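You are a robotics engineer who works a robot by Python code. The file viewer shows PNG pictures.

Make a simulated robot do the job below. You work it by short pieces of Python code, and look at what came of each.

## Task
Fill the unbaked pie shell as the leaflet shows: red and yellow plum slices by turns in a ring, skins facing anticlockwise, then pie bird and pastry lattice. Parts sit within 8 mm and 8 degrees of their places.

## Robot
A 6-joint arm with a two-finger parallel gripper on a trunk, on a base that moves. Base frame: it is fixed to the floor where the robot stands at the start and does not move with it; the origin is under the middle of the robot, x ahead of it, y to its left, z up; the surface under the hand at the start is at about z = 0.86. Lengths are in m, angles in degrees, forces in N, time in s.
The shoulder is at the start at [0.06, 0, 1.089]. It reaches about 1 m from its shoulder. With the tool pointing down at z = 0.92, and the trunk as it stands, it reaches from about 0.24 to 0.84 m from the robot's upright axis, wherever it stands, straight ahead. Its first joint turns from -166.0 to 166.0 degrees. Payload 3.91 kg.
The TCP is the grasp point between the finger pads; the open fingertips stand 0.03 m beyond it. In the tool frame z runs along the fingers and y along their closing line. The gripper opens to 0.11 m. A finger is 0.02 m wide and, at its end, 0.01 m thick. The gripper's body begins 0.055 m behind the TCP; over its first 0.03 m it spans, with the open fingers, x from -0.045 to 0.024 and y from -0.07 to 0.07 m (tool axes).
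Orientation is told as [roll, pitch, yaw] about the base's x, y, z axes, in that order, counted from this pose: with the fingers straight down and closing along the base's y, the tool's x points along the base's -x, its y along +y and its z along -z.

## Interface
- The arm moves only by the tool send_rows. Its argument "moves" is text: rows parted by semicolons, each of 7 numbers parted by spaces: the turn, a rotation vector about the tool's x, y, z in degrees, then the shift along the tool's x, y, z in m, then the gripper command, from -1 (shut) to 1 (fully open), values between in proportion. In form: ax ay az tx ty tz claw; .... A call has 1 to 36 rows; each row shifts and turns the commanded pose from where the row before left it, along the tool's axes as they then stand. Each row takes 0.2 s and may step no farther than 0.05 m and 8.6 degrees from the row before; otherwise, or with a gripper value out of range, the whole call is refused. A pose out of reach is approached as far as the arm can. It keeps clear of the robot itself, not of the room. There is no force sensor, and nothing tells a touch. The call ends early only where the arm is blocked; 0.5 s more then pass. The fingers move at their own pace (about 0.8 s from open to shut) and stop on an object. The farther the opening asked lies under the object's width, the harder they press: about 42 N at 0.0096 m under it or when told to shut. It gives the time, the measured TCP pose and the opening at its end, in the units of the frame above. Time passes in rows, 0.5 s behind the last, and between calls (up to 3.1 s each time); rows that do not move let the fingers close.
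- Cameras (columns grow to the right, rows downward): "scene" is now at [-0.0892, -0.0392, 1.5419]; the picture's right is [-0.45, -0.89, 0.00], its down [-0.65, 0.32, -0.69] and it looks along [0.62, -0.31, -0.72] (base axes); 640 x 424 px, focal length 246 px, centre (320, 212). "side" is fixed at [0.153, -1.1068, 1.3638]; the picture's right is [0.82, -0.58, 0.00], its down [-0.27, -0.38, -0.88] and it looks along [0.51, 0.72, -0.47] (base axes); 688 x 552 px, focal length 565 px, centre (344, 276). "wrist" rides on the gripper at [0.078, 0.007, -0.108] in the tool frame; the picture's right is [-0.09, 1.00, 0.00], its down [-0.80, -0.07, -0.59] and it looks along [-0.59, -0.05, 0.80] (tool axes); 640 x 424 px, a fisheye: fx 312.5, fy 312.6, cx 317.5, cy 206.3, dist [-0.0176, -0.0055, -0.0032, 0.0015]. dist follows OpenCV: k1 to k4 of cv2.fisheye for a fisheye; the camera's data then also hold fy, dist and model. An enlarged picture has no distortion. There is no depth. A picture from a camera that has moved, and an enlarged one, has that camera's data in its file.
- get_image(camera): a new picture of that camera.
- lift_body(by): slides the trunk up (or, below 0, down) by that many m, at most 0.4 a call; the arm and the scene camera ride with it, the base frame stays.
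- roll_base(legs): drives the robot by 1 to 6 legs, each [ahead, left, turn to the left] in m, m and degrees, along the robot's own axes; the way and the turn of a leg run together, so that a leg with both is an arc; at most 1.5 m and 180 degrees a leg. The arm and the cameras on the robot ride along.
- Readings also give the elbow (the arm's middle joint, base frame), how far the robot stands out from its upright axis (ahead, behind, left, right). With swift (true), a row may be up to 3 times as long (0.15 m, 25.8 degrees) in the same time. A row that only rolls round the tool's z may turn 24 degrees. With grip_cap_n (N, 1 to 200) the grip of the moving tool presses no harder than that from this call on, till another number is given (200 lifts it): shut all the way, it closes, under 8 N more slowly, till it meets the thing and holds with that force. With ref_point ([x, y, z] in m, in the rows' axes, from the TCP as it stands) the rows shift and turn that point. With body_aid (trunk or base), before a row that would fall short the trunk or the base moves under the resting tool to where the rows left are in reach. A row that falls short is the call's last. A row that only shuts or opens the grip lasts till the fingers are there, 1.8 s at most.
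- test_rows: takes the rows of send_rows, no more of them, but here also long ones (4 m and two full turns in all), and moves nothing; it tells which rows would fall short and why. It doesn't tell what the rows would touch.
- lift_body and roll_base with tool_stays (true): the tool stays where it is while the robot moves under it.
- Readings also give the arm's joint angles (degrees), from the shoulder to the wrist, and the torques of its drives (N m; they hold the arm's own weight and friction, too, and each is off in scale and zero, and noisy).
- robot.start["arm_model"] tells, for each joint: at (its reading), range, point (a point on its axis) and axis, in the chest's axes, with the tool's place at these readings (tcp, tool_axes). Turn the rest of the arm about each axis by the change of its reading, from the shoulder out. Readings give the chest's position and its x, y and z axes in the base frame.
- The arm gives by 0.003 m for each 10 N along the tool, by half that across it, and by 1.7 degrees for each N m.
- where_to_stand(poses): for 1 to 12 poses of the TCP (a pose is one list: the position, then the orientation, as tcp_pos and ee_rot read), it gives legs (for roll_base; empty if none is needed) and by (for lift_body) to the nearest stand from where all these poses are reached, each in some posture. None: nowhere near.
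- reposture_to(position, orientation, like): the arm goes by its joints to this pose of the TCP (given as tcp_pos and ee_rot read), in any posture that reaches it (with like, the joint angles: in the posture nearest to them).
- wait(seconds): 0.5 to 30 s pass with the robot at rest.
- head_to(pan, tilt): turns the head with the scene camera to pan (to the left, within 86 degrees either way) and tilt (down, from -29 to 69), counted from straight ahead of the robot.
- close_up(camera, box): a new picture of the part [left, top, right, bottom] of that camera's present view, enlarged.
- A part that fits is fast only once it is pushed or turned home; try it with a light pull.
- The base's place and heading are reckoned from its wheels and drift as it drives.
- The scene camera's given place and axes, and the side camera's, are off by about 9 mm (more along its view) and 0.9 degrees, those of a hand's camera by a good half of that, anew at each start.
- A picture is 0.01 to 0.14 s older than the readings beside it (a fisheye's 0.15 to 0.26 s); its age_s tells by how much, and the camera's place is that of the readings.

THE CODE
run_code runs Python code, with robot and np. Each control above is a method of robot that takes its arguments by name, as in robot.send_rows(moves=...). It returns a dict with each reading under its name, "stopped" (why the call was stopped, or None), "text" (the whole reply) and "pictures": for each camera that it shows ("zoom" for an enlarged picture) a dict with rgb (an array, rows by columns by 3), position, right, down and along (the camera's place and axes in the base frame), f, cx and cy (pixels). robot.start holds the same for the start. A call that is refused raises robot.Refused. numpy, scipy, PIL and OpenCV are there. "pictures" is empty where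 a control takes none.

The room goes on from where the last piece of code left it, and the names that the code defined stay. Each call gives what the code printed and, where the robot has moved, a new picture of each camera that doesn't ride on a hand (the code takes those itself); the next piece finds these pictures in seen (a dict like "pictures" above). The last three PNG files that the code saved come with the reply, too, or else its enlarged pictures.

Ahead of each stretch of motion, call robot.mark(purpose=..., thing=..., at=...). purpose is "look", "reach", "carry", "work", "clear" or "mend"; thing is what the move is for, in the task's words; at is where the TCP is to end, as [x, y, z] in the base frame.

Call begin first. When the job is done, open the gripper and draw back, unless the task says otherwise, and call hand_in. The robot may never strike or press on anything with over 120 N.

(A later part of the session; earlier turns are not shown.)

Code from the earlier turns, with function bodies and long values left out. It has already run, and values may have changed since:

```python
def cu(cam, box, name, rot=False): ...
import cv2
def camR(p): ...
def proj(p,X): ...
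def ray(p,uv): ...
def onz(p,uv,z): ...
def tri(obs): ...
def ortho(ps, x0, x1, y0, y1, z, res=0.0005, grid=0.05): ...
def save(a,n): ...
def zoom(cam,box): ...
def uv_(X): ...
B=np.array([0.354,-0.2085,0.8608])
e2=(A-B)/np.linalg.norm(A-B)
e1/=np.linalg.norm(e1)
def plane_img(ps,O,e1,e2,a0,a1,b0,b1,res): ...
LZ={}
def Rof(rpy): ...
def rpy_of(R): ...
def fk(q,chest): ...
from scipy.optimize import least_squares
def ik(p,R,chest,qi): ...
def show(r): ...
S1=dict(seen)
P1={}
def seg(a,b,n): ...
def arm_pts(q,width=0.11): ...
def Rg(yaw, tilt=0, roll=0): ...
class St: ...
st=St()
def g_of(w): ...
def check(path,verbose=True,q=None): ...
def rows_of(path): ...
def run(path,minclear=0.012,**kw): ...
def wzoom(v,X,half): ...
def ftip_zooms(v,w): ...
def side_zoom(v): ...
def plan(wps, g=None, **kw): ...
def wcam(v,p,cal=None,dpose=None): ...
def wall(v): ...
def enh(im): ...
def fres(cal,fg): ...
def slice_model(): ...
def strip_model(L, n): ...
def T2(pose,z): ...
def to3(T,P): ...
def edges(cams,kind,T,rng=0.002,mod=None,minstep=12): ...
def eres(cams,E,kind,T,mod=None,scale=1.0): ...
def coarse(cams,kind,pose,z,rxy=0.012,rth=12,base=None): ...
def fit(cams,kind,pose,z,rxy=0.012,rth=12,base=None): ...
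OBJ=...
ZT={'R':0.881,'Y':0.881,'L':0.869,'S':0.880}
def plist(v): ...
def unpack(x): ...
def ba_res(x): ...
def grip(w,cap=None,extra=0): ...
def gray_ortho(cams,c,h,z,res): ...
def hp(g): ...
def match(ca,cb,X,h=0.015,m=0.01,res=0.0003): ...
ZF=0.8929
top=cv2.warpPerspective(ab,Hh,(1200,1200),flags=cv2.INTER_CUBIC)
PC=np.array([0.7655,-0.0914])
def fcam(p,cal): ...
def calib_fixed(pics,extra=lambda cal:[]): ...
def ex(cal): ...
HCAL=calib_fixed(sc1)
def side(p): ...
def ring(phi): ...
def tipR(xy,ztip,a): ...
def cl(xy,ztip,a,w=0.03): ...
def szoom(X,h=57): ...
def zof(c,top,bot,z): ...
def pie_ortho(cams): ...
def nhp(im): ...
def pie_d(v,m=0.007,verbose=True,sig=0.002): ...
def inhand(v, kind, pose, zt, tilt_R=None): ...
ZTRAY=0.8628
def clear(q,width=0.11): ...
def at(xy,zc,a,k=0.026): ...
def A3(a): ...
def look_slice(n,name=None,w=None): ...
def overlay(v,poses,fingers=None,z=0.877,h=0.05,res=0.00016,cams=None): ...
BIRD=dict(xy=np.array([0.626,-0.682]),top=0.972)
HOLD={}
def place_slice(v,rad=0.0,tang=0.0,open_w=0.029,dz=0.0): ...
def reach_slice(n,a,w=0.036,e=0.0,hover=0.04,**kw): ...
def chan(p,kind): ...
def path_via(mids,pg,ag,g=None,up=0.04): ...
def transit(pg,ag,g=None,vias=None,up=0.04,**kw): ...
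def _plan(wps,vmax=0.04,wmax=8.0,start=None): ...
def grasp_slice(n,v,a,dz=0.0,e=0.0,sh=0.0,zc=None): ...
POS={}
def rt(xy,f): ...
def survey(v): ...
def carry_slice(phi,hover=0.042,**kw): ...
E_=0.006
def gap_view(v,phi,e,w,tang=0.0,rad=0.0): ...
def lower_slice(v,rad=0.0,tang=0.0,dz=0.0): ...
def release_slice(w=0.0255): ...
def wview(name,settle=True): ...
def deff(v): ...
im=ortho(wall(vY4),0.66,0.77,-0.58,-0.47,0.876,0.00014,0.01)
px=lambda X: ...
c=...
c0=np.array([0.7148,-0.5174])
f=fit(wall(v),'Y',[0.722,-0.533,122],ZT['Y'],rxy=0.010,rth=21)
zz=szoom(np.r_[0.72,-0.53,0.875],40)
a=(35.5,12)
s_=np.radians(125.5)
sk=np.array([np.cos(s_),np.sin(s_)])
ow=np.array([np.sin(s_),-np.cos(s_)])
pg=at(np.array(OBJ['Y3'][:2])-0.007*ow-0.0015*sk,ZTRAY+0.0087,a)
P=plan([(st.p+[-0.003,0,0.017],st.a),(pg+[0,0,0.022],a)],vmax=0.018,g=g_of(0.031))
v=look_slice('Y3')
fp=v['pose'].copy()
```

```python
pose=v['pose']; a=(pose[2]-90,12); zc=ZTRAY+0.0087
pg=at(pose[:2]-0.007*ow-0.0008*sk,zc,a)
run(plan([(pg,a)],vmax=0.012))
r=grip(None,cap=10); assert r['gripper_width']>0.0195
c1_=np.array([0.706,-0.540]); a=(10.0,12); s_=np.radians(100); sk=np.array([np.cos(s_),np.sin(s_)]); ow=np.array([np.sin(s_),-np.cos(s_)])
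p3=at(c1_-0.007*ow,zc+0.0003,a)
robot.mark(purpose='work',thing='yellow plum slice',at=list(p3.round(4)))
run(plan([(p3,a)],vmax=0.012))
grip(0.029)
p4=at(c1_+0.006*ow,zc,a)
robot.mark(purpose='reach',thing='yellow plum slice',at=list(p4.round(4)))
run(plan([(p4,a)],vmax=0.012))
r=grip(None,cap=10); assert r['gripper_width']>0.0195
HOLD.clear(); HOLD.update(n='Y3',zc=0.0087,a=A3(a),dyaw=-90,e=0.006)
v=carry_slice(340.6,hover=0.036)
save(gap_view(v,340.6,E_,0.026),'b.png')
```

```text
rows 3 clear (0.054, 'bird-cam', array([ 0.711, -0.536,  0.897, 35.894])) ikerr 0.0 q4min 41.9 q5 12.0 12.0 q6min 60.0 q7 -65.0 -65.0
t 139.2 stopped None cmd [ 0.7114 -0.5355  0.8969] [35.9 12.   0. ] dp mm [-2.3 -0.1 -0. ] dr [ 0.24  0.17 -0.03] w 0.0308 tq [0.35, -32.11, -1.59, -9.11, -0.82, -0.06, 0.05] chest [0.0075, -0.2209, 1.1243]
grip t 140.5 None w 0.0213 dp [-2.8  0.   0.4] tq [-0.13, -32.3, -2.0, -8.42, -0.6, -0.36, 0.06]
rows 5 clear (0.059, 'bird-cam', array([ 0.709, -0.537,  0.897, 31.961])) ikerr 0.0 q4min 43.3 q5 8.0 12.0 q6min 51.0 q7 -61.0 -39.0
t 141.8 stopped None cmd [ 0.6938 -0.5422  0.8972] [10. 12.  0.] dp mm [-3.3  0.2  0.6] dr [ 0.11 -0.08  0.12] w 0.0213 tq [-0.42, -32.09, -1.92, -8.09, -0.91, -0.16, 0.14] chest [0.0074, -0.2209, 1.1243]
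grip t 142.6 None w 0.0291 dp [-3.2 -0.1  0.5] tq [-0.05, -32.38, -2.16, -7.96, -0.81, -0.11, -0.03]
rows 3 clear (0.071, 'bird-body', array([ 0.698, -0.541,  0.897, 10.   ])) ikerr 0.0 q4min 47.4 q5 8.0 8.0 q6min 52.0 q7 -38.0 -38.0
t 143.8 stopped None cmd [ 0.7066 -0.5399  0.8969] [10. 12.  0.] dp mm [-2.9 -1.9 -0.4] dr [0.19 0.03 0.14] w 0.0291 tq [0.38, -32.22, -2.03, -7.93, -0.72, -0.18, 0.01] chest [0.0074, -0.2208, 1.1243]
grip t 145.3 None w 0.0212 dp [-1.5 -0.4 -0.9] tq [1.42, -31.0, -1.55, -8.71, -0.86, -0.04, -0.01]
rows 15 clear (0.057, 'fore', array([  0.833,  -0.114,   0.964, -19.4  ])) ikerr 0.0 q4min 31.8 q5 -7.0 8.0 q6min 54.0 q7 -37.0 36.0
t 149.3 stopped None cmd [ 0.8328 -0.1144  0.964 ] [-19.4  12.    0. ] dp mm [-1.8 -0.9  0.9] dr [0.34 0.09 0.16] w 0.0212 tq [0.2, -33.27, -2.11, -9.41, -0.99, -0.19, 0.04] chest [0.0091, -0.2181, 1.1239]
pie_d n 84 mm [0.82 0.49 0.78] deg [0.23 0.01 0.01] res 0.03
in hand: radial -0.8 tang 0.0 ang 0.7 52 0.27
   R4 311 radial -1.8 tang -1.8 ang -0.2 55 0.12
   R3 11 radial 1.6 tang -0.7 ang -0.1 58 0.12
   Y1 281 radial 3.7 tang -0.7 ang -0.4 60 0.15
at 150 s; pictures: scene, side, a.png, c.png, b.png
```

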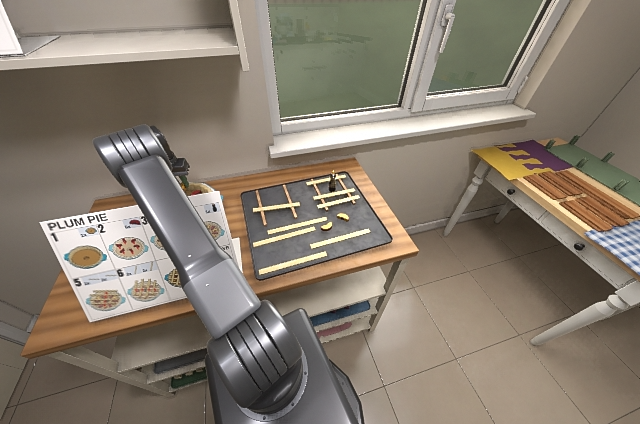

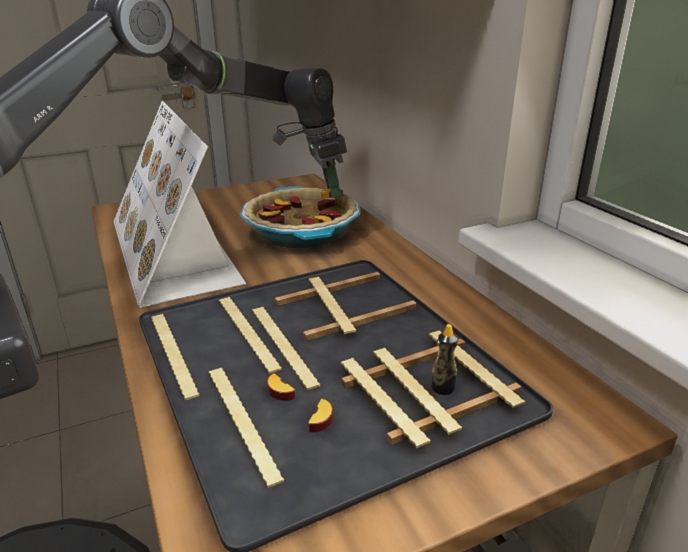

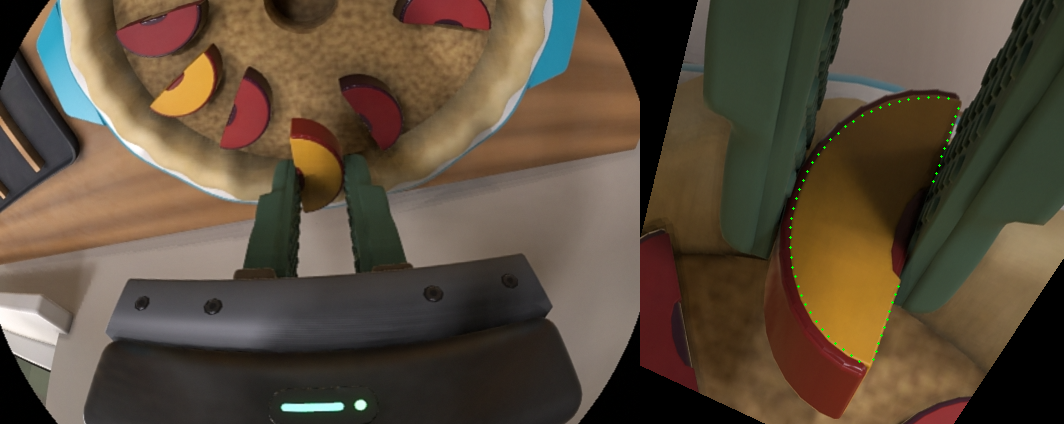

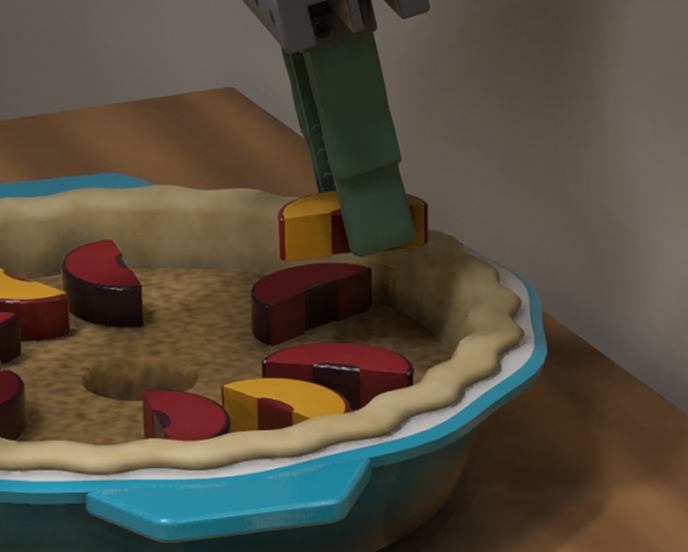

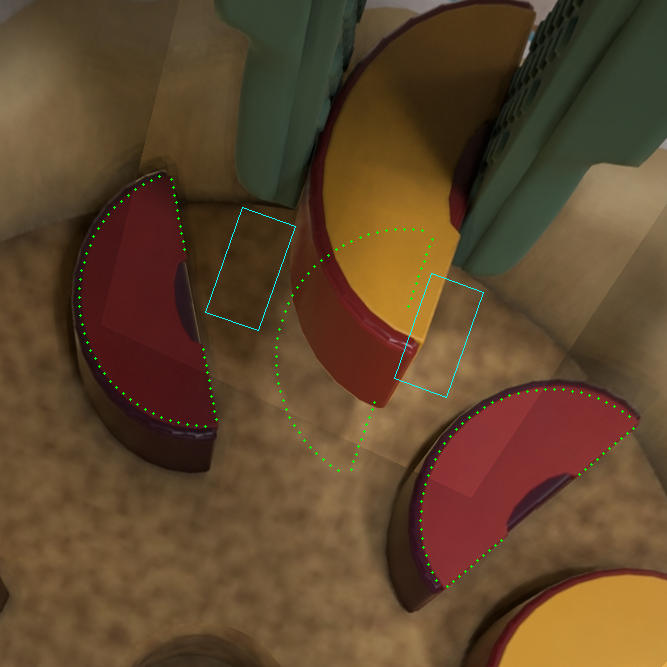

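```python
u=lower_slice(v,rad=0.001,tang=-0.0013)
ok='err' in u and abs(u['err'][1])<0.0018 and abs(u['err'][0])<0.003 and u['err'][2]<0.002
print(ok); assert ok
release_slice(0.0255)
a=(OBJ['Y6'][2]+90,0)
v=reach_slice('Y6',a,w=0.034,e=E_)
save(szoom(np.r_[PC,0.9],60)['rgb'],'c.png')
```

```text
rows 4 clear (0.035, 'fore', array([  0.832,  -0.116,   0.927, -19.408])) ikerr 0.0 q4min 32.1 q5 -8.0 -7.0 q6min 62.0 q7 36.0 37.0
t 151.0 stopped None cmd [ 0.8324 -0.1163  0.927 ] [-19.4  12.    0. ] dp mm [-1.4  0.   0.6] dr [0.34 0.09 0.17] w 0.0212 tq [0.75, -33.35, -1.67, -9.28, -1.11, 0.0, 0.1] chest [0.0092, -0.2181, 1.1239]
pie_d n 64 mm [0.75 0.94 0.39] deg [ 0.15 -0.05 -0.  ] res 0.04
hand error radial -0.3 tang 0.4 z 0.4
True
grip t 152.3 None w 0.0251 dp [-1.3  0.   0.5] tq [0.54, -34.14, -1.99, -9.44, -1.11, -0.18, 0.08]
rows 20 clear (0.048, 'fore', array([  0.832,  -0.116,   0.948, -19.408])) ikerr 0.0 q4min 32.4 q5 -7.0 3.0 q6min 50.0 q7 -78.0 36.0
t 157.4 stopped None cmd [ 0.4519 -0.6435  0.9363] [36.7  0.   0. ] dp mm [-3.3  0.2 -0.1] dr [-0.02  0.36 -0.29] w 0.0339 tq [0.31, -26.88, -1.8, -6.41, -0.79, 0.03, 0.08] chest [0.0073, -0.2212, 1.1247]
Y6 seen [ 458.1 -641.3  -53. ] vs map [ 1.4 -1.4  0.3] 60 0.13
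at 158 s; pictures: scene, side, a.png, c.png
```

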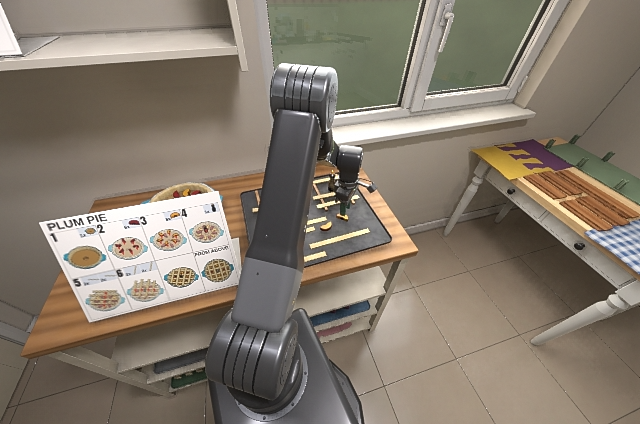

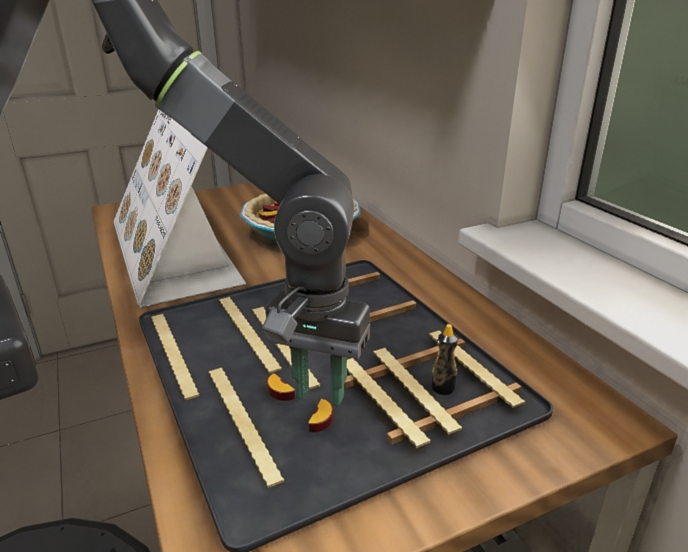

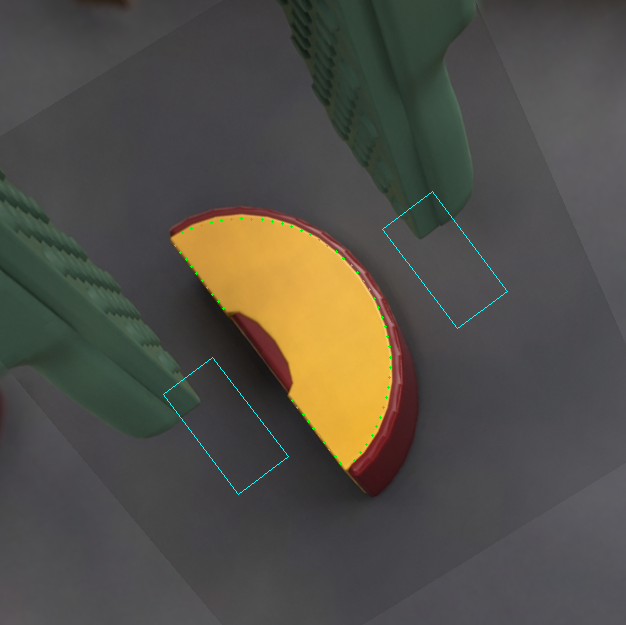

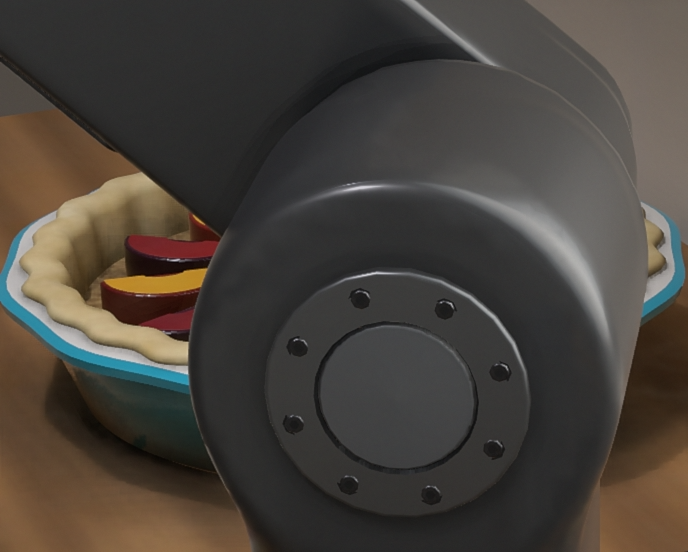

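```python
grasp_slice('Y6',v,a,e=E_,zc=0.0075,dz=0.0003)
v=carry_slice(220.6,hover=0.036)
save(gap_view(v,220.6,E_,0.026),'b.png')
```

```text
rows 3 clear (0.087, 'bird-body', array([ 0.453, -0.645,  0.903, 37.028])) ikerr 0.0 q4min 74.1 q5 -0.0 -0.0 q6min 46.0 q7 -78.0 -78.0
t 158.9 stopped None cmd [ 0.4533 -0.6449  0.8961] [37.  0.  0.] dp mm [-5.3  0.1 -0.2] dr [ 0.02  0.14 -0.03] w 0.0339 tq [1.13, -27.53, -1.63, -6.68, -0.74, -0.05, -0.02] chest [0.0075, -0.2214, 1.1248]
grip t 160.5 None w 0.0212 dp [-4.   0.5  1.3] tq [0.55, -26.03, -2.05, -5.69, -0.54, 0.24, 0.03]
rows 18 clear (0.072, 'body', array([ 0.649, -0.258,  0.979, 40.017])) ikerr 0.0 q4min 57.5 q5 -0.0 -0.0 q6min 49.0 q7 -78.0 -28.0
t 165.1 stopped None cmd [ 0.7079 -0.1417  0.9634] [40.6  0.   0. ] dp mm [-2.  -0.6 -1.4] dr [ 0.05 -0.22 -0.3 ] w 0.0212 tq [0.31, -29.45, -2.16, -8.06, -0.96, 0.06, 0.03] chest [0.0086, -0.2188, 1.1244]
pie_d n 30 mm [ 1.17  1.1  -0.98] deg [ 0.03 -0.09 -0.39] res 0.08
in hand: radial -1.1 tang 0.0 ang 1.0 45 0.21
   R6 191 radial 2.1 tang 1.1 ang -0.1 35 0.12
   Y2 161 radial -1.6 tang 0.9 ang 0.5 54 0.09
   Y1 281 radial 3.9 tang -0.6 ang -0.3 47 0.1
at 166 s; pictures: scene, side, a.png, c.png, b.png
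```

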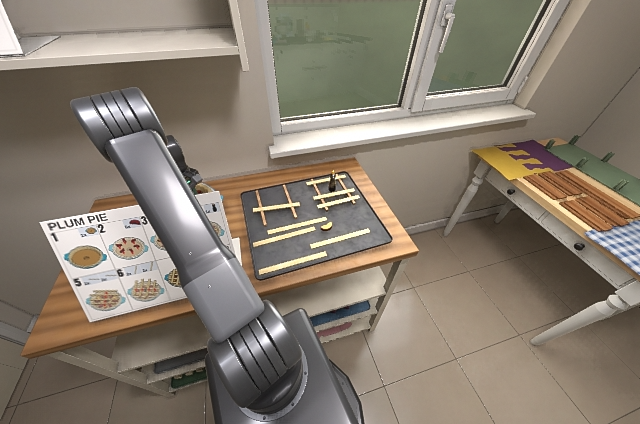

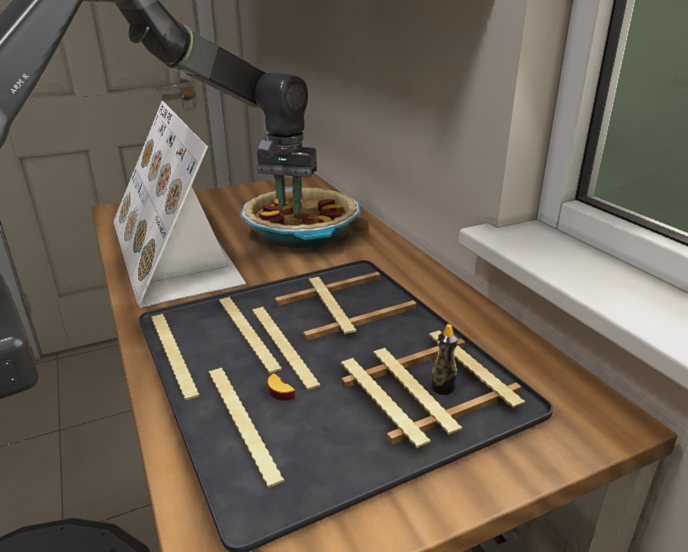

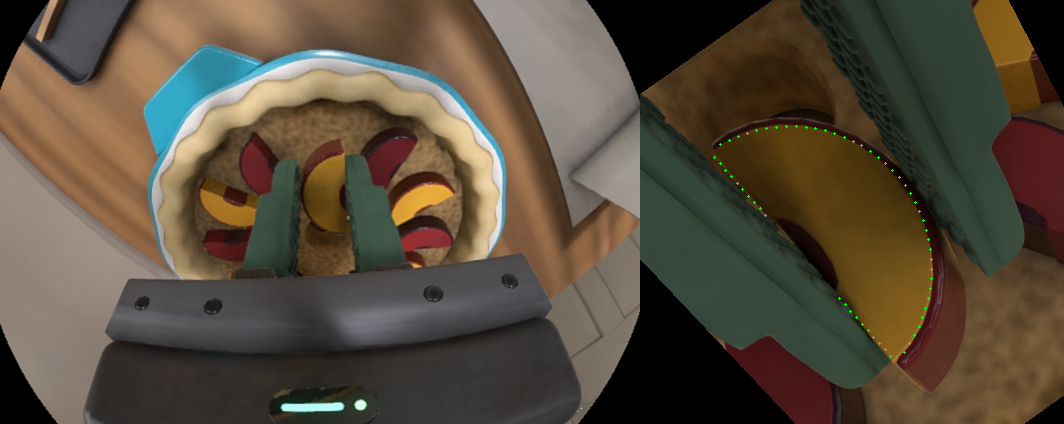

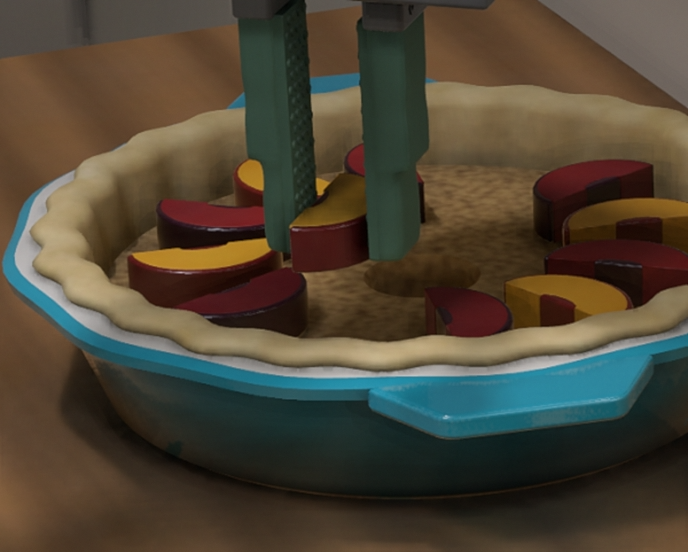

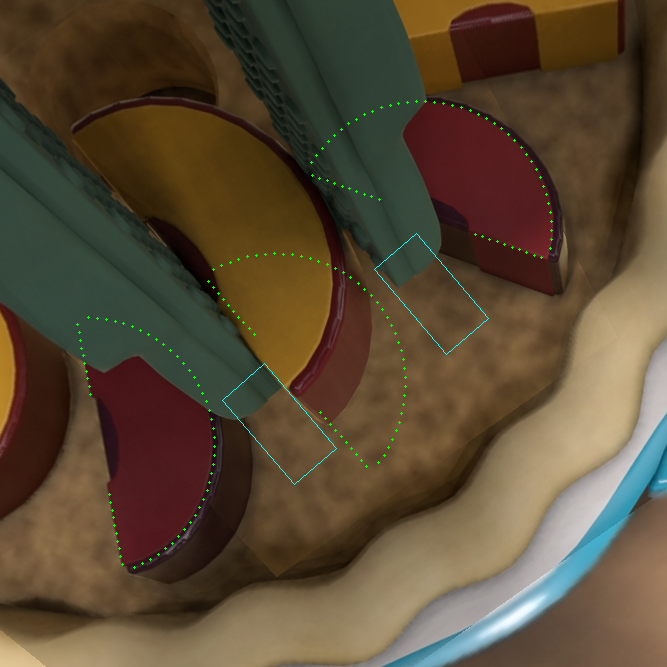

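```python
u=lower_slice(v,rad=0.001,tang=0.0012)
ok='err' in u and abs(u['err'][1])<0.0018 and abs(u['err'][0])<0.003 and u['err'][2]<0.002
print(ok); assert ok
release_slice(0.0255)
a=(OBJ['Y5'][2]-90,12)
v=reach_slice('Y5',a,w=0.033,e=E_)
save(szoom(np.r_[PC,0.9],60)['rgb'],'c.png')
```

```text
rows 4 clear (0.054, 'fore', array([ 0.707, -0.144,  0.927, 40.87 ])) ikerr 0.0 q4min 57.8 q5 -0.0 -0.0 q6min 59.0 q7 -28.0 -28.0
t 166.8 stopped None cmd [ 0.7068 -0.1442  0.9271] [40.9  0.   0. ] dp mm [-0.6 -0.6  0.1] dr [-0.08 -0.07  0.03] w 0.0212 tq [-0.1, -30.34, -1.96, -7.45, -0.91, 0.04, 0.09] chest [0.0086, -0.2188, 1.1244]
too few 2
False
Traceback (most recent call last):
  File "code63", line 4, in <module>
    print(ok); assert ok
                      ^^
AssertionError
at 167 s; pictures: scene, side, a.png
```

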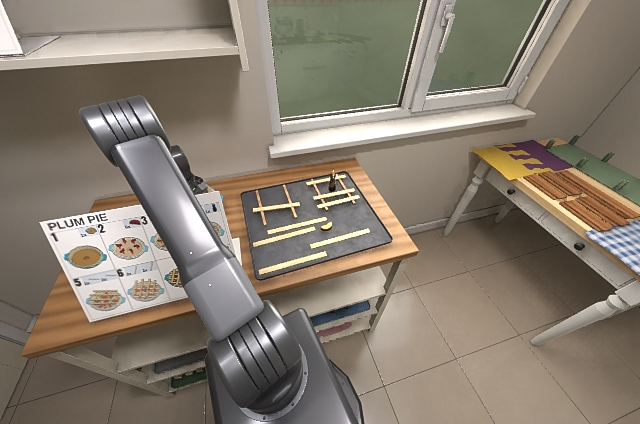

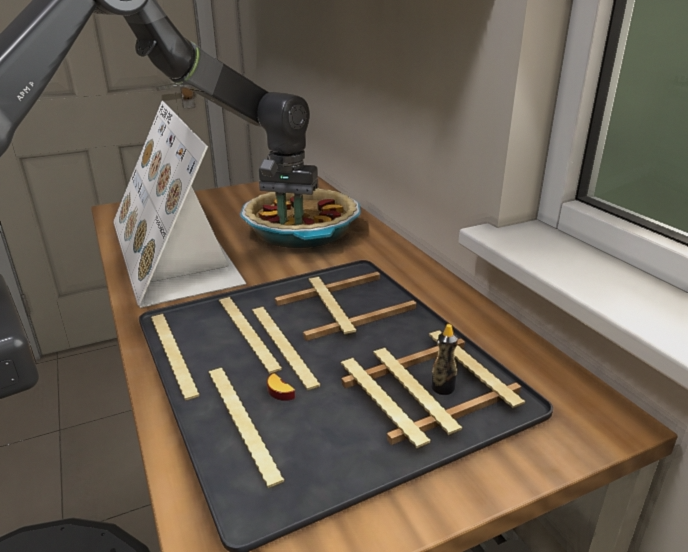

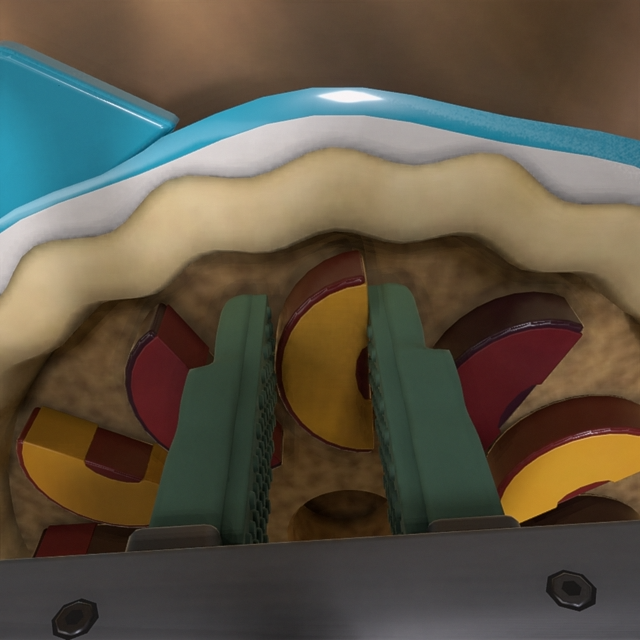

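```python
def slices_d(v,names_=None,d0=None):
    d=np.zeros(6) if d0 is None else d0.copy()
    for rng in (0.004,0.0015,0.001):
        cams=[wcam(v,p,None,d) for p in plist(v)]; obs=[]
        for m in (names_ or POS):
            T_=T2(POS[m],ZF+0.015); E=edges(cams,m[0],T_,rng)
            if len(E)>10: obs.append((m,E,T_))
        def f(d):
            cams=[wcam(v,p,None,d) for p in plist(v)]
            return np.concatenate([eres(cams,E,m[0],T_)/0.0003 for m,E,T_ in obs]+[d[:3]/0.003,d[3:]/0.002])
        s=least_squares(f,d,loss='cauchy',x_scale=1e-3); d=s.x
    print('slices_d',[(m,len(E)) for m,E,_ in obs],(d[:3]*1000).round(2),np.degrees(d[3:]).round(2),(np.median(np.abs(s.fun))*0.3).round(2)); v['d']=d; return d
dd=slices_d(u,['R1','R6','Y1','Y2'])
ph=np.radians(220.6); print('hand vs place',rt((st.p+dd[:3])[:2],220.6)*1000-[6,0],(st.p[2]+dd[2]-0.026-ZF-HOLD['zc'])*1000)
```

```text
slices_d [('R1', 26), ('R6', 30), ('Y1', 42), ('Y2', 53)] [ 1.04 -0.06 -0.09] [-0.01 -0.37 -0.38] 0.14
hand vs place [1.67955412 1.94707762] 0.5805604134046585
at 167 s; pictures: none, as the robot has not moved
```

```python
release_slice(0.0255)
a=(OBJ['Y5'][2]-90,12)
v=reach_slice('Y5',a,w=0.033,e=E_)
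save(szoom(np.r_[PC,0.9],60)['rgb'],'c.png')
```

```text
grip t 167.8 None w 0.0252 dp [-3.  -1.9  0.9] tq [-0.03, -30.09, -1.41, -7.63, -0.9, 0.02, 0.01]
rows 16 clear (0.057, 'body', array([ 0.589, -0.324,  0.984, 67.236])) ikerr 0.0 q4min 58.1 q5 -0.0 11.0 q6min 51.0 q7 -141.0 -28.0
t 172.1 stopped None cmd [ 0.4366 -0.5577  0.9357] [96.2 12.   0. ] dp mm [-1.2  0.7 -0.3] dr [ 0.11 -0.09 -0.14] w 0.033 tq [0.68, -25.32, -1.47, -6.12, -0.62, 0.2, -0.04] chest [0.0073, -0.222, 1.1237]
Y5 seen [ 436.3 -561.   186.6] vs map [-0.4 -2.8  0.3] 60 0.11
at 173 s; pictures: scene, side, a.png, c.png
```

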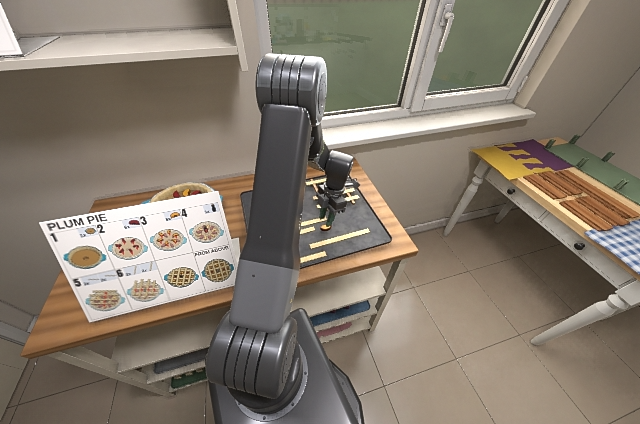

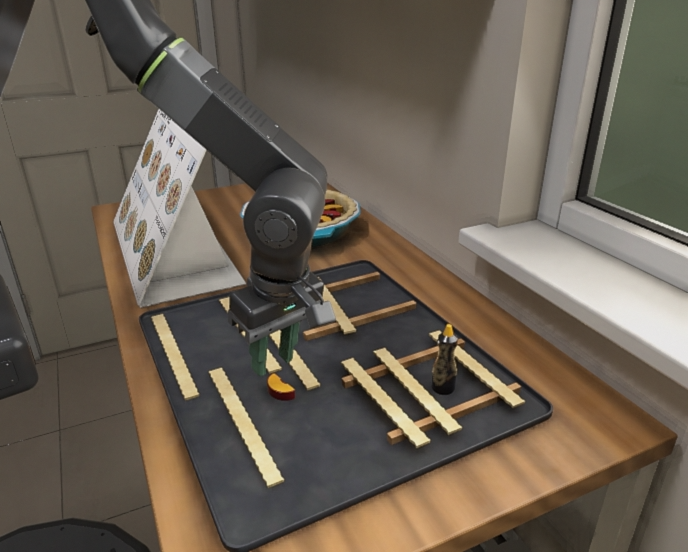

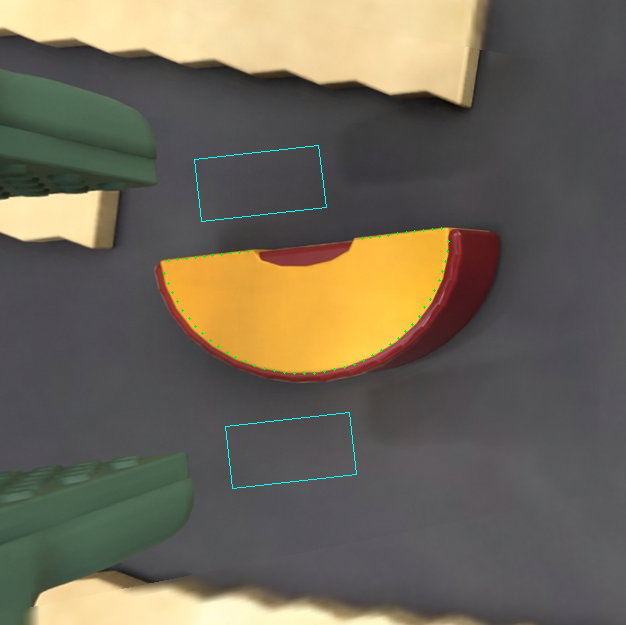

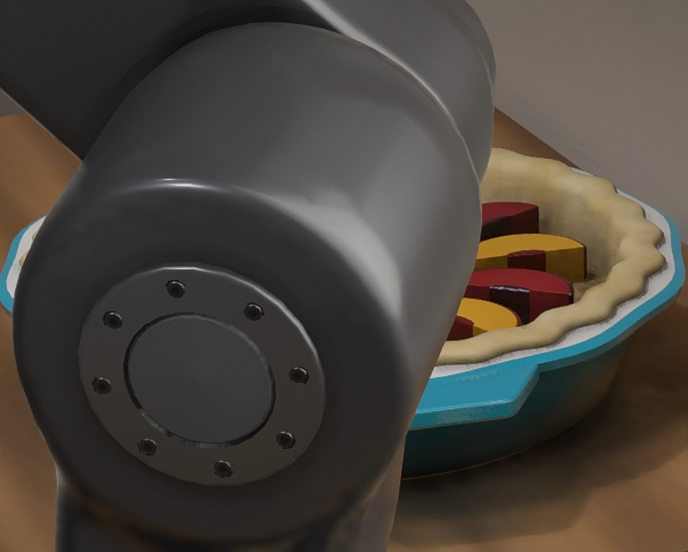

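```python
for b in ([60,60,300,270],[330,60,570,270]): v['z'].append(zoom('wrist',b))
vY5=v
grasp_slice('Y5',v,a,e=E_,dz=0.0003)
v=carry_slice(40.6,hover=0.036)
save(gap_view(v,40.6,E_,0.026),'b.png')
```

```text
rows 3 clear (0.138, 'bird-body', array([ 0.436, -0.56 ,  0.897, 96.561])) ikerr 0.0 q4min 80.3 q5 10.0 11.0 q6min 52.0 q7 -142.0 -142.0
t 173.5 stopped None cmd [ 0.4362 -0.5605  0.8965] [96.6 12.   0. ] dp mm [-1.1  0.8  0.7] dr [0.18 0.22 0.08] w 0.033 tq [0.23, -25.96, -1.77, -5.74, -0.58, 0.18, -0.01] chest [0.0074, -0.2222, 1.1238]
grip t 174.8 None w 0.021 dp [-1.2  0.9  1. ] tq [0.48, -25.97, -1.54, -5.59, -0.56, 0.23, 0.07]
rows 20 clear (0.062, 'fore', array([ 0.819, -0.045,  0.964, 40.6  ])) ikerr 0.0 q4min 30.5 q5 5.0 15.0 q6min 53.0 q7 -142.0 -26.0
t 179.9 stopped None cmd [ 0.819  -0.0446  0.9638] [40.6 12.   0. ] dp mm [-3.3  0.7 -0.3] dr [-0.06  0.08 -0.2 ] w 0.021 tq [0.2, -34.17, -1.73, -9.31, -0.8, -0.16, 0.0] chest [0.0087, -0.2183, 1.1242]
pie_d n 55 mm [0.25 1.23 0.41] deg [ 0.08  0.07 -0.25] res 0.03
in hand: radial -0.5 tang -0.1 ang -0.1 55 0.18
   R4 311 radial -1.8 tang -1.0 ang 3.1 48 0.24
   R3 11 radial 1.6 tang -0.8 ang 0.3 58 0.13
   R2 71 radial -2.9 tang -0.5 ang 0.2 55 0.16
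   Y4 101 radial -0.9 tang 0.0 ang 0.1 60 0.13
   Y3 341 radial -0.7 tang -0.9 ang 0.3 60 0.15
at 180 s; pictures: scene, side, a.png, c.png, b.png
```

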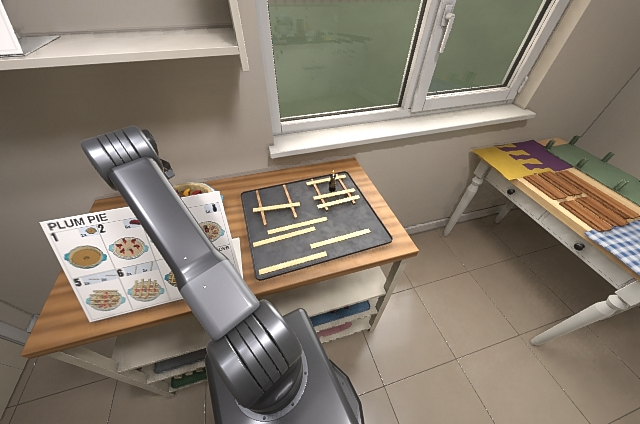

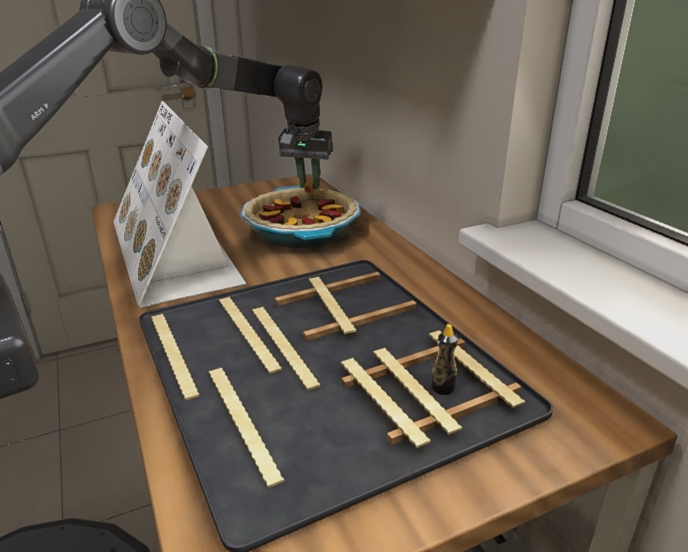

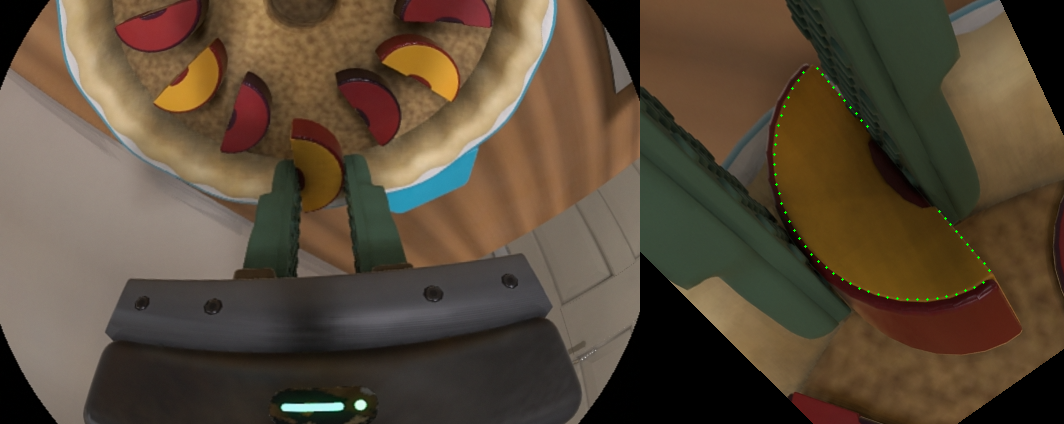

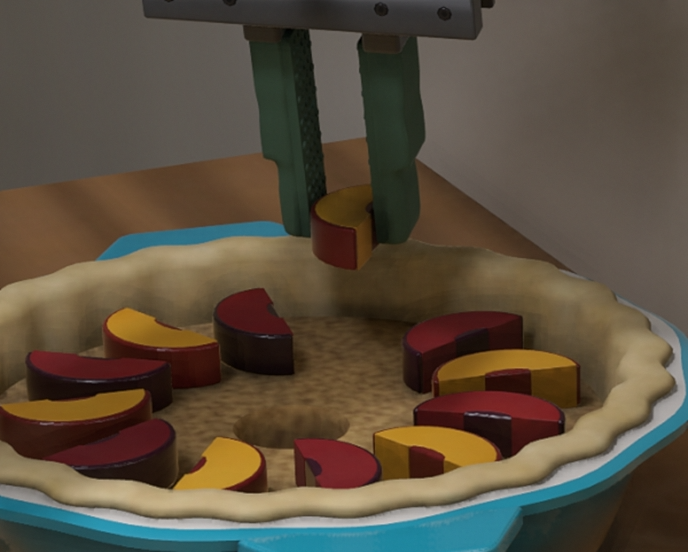

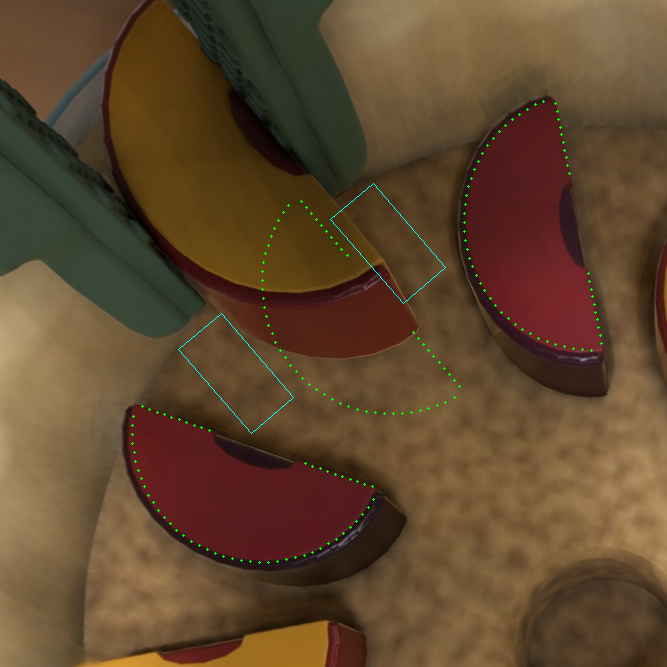

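```python
u=lower_slice(v,rad=0.001,tang=-0.0006)
ok='err' in u and abs(u['err'][1])<0.0018 and abs(u['err'][0])<0.003 and u['err'][2]<0.002
print(ok); assert ok
release_slice(0.0255)
zb1=szoom(np.r_[BIRD['xy'],0.915],57)
c=proj(fcam(S1['scene'],HCAL),np.r_[BIRD['xy'],0.915]); zb2=fcam(zoom('scene',[c[0]-32,c[1]-21,c[0]+32,c[1]+21]),HCAL)
save(zb1['rgb'],'a.png'); save(zb2['rgb'],'b.png')
vd=np.r_[BIRD['xy'],0]-np.r_[zb1['position'][:2],0]; vd/=np.linalg.norm(vd); rr=np.array([vd[1],-vd[0],0])
im=plane_img([zb1],np.r_[BIRD['xy'],0.86],rr,np.array([0,0,1.]),-0.04,0.04,-0.02,0.13,0.0002)
for z in np.arange(0.85,0.985,0.01): i=int((0.99-z)/0.0002); cv2.line(im,(0,i),(400,i),(0,255,255),1) if round(z*100)%2==0 else None; cv2.putText(im,'%.2f'%z,(2,i),0,0.4,(0,255,255))
save(im,'c.png')
```

```text
rows 4 clear (0.038, 'fore', array([ 0.82 , -0.046,  0.927, 40.778])) ikerr 0.0 q4min 30.6 q5 5.0 5.0 q6min 63.0 q7 -26.0 -26.0
t 181.6 stopped None cmd [ 0.8197 -0.0455  0.9269] [40.8 12.   0. ] dp mm [-1.8 -1.8  0.2] dr [ 0.   -0.   -0.38] w 0.021 tq [0.19, -34.06, -1.36, -8.52, -0.77, -0.11, 0.05] chest [0.0085, -0.2183, 1.1243]
pie_d n 30 mm [ 2.06 -0.37  0.27] deg [ 0.06  0.04 -0.43] res 0.05
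hand error radial 0.2 tang -2.2 z 0.4
False
Traceback (most recent call last):
  File "code67", line 4, in <module>
    print(ok); assert ok
                      ^^
AssertionError
at 182 s; pictures: scene, side, a.png
```

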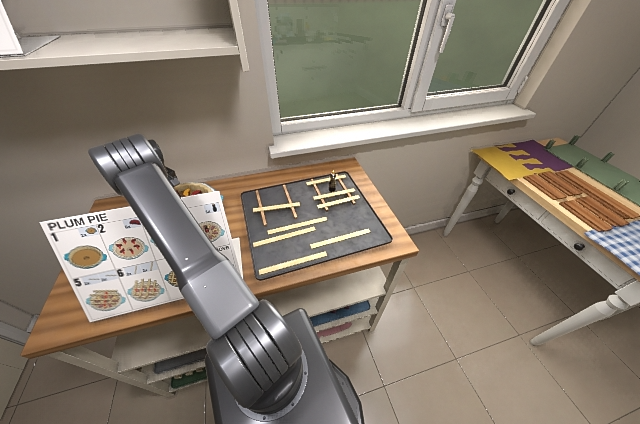

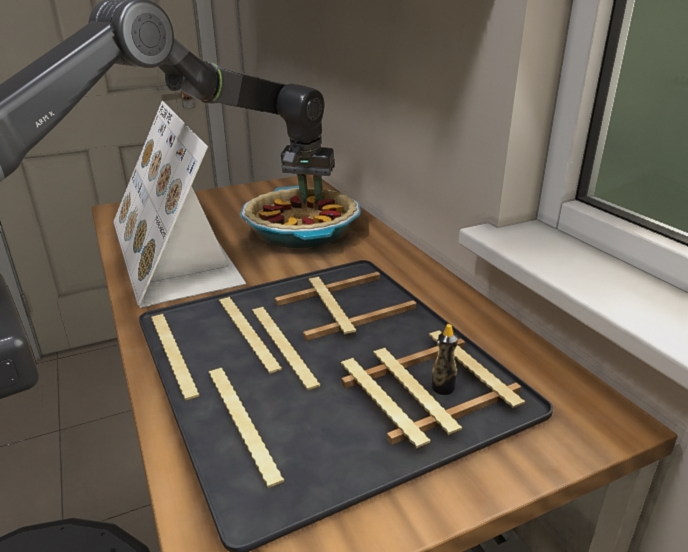

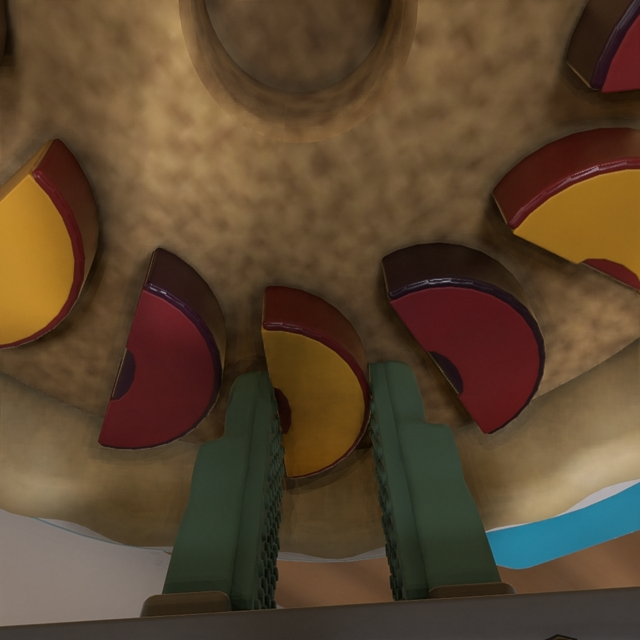

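```python
release_slice(0.0255)
zb1=szoom(np.r_[BIRD['xy'],0.915],57)
c=proj(fcam(S1['scene'],HCAL),np.r_[BIRD['xy'],0.915]); zb2=fcam(zoom('scene',[c[0]-32,c[1]-21,c[0]+32,c[1]+21]),HCAL)
save(zb1['rgb'],'a.png'); save(zb2['rgb'],'b.png')
vd=np.r_[BIRD['xy'],0]-np.r_[zb1['position'][:2],0]; vd/=np.linalg.norm(vd); rr=np.array([vd[1],-vd[0],0])
im=plane_img([zb1],np.r_[BIRD['xy'],0.86],rr,np.array([0,0,1.]),-0.04,0.04,-0.02,0.13,0.0002)
for z in np.arange(0.85,0.985,0.01): i=int((0.99-z)/0.0002); cv2.line(im,(0,i),(60,i),(0,255,255),1); cv2.putText(im,'%.2f'%z,(2,i),0,0.4,(0,255,255))
save(im,'c.png')
```

```text
grip t 183.0 None w 0.0251 dp [-0.5 -1.   0.3] tq [0.78, -33.19, -1.86, -9.22, -0.91, 0.03, -0.01]
at 183 s; pictures: scene, side, a.png, b.png, c.png
```

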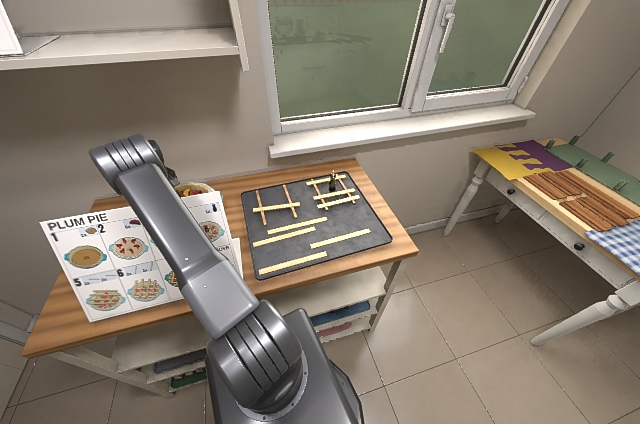

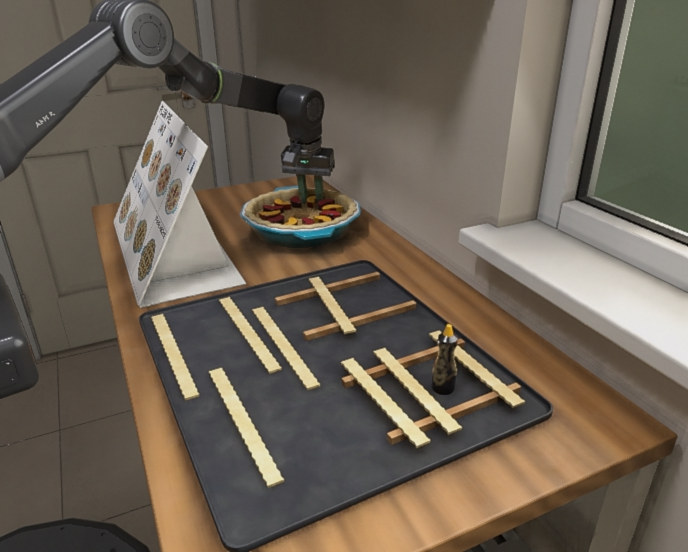

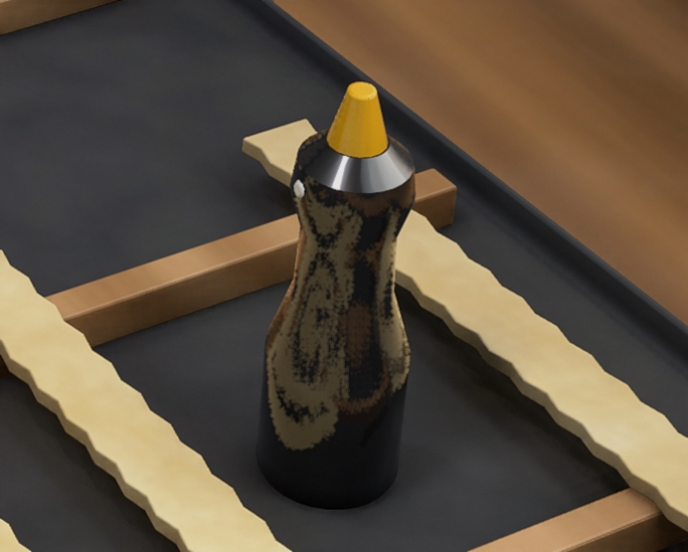

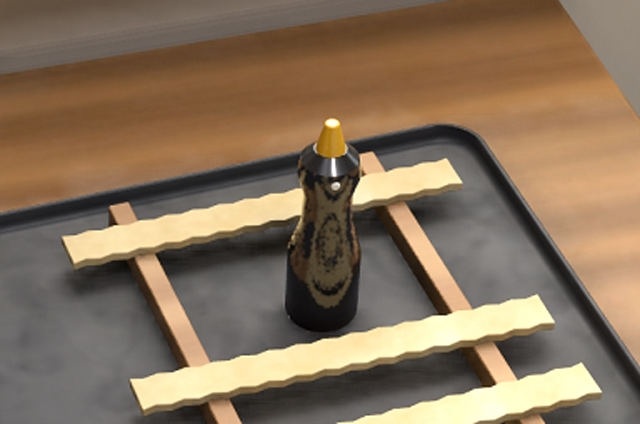

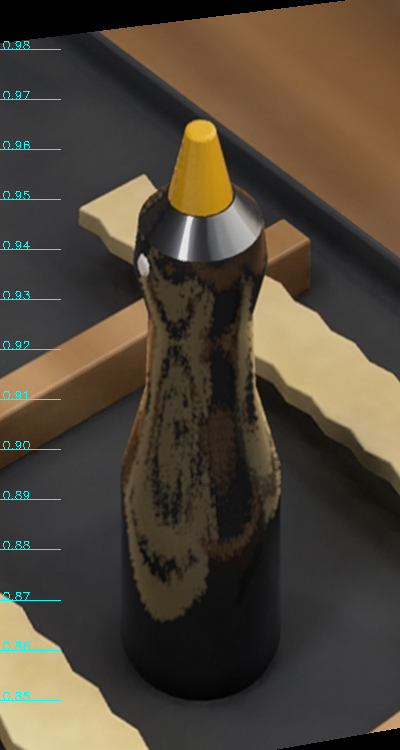

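```python
def crop(im,c,h,k): return cv2.resize(im[max(0,c[1]-h):c[1]+h,max(0,c[0]-h):c[0]+h],None,fx=k,fy=k,interpolation=cv2.INTER_CUBIC)
save(LZ['above2']['rgb'],'a.png')
i4=plane_img([LZ['s4']],B,e1,e2,-0.125,0.01,0.14,0.26,0.00015); i7=plane_img([LZ['s7']],B,e1,e2,-0.23,-0.09,0.0,0.125,0.00015); i6=plane_img([LZ['s5'],LZ['s6']],B,e1,e2,-0.42,-0.2,0.0,0.14,0.0002)
save(np.vstack([np.hstack([crop(top,(600,600),100,2.5),crop(i4,(502,335),100,2.5)]),np.hstack([crop(i7,(530,280),100,2.5),crop(i6,(836,365),50,5)])]),'b.png')
save(np.rot90(P1['s4']['rgb'],2).copy(),'c.png')
```

```text
at 183 s; pictures: a.png, b.png, c.png
```

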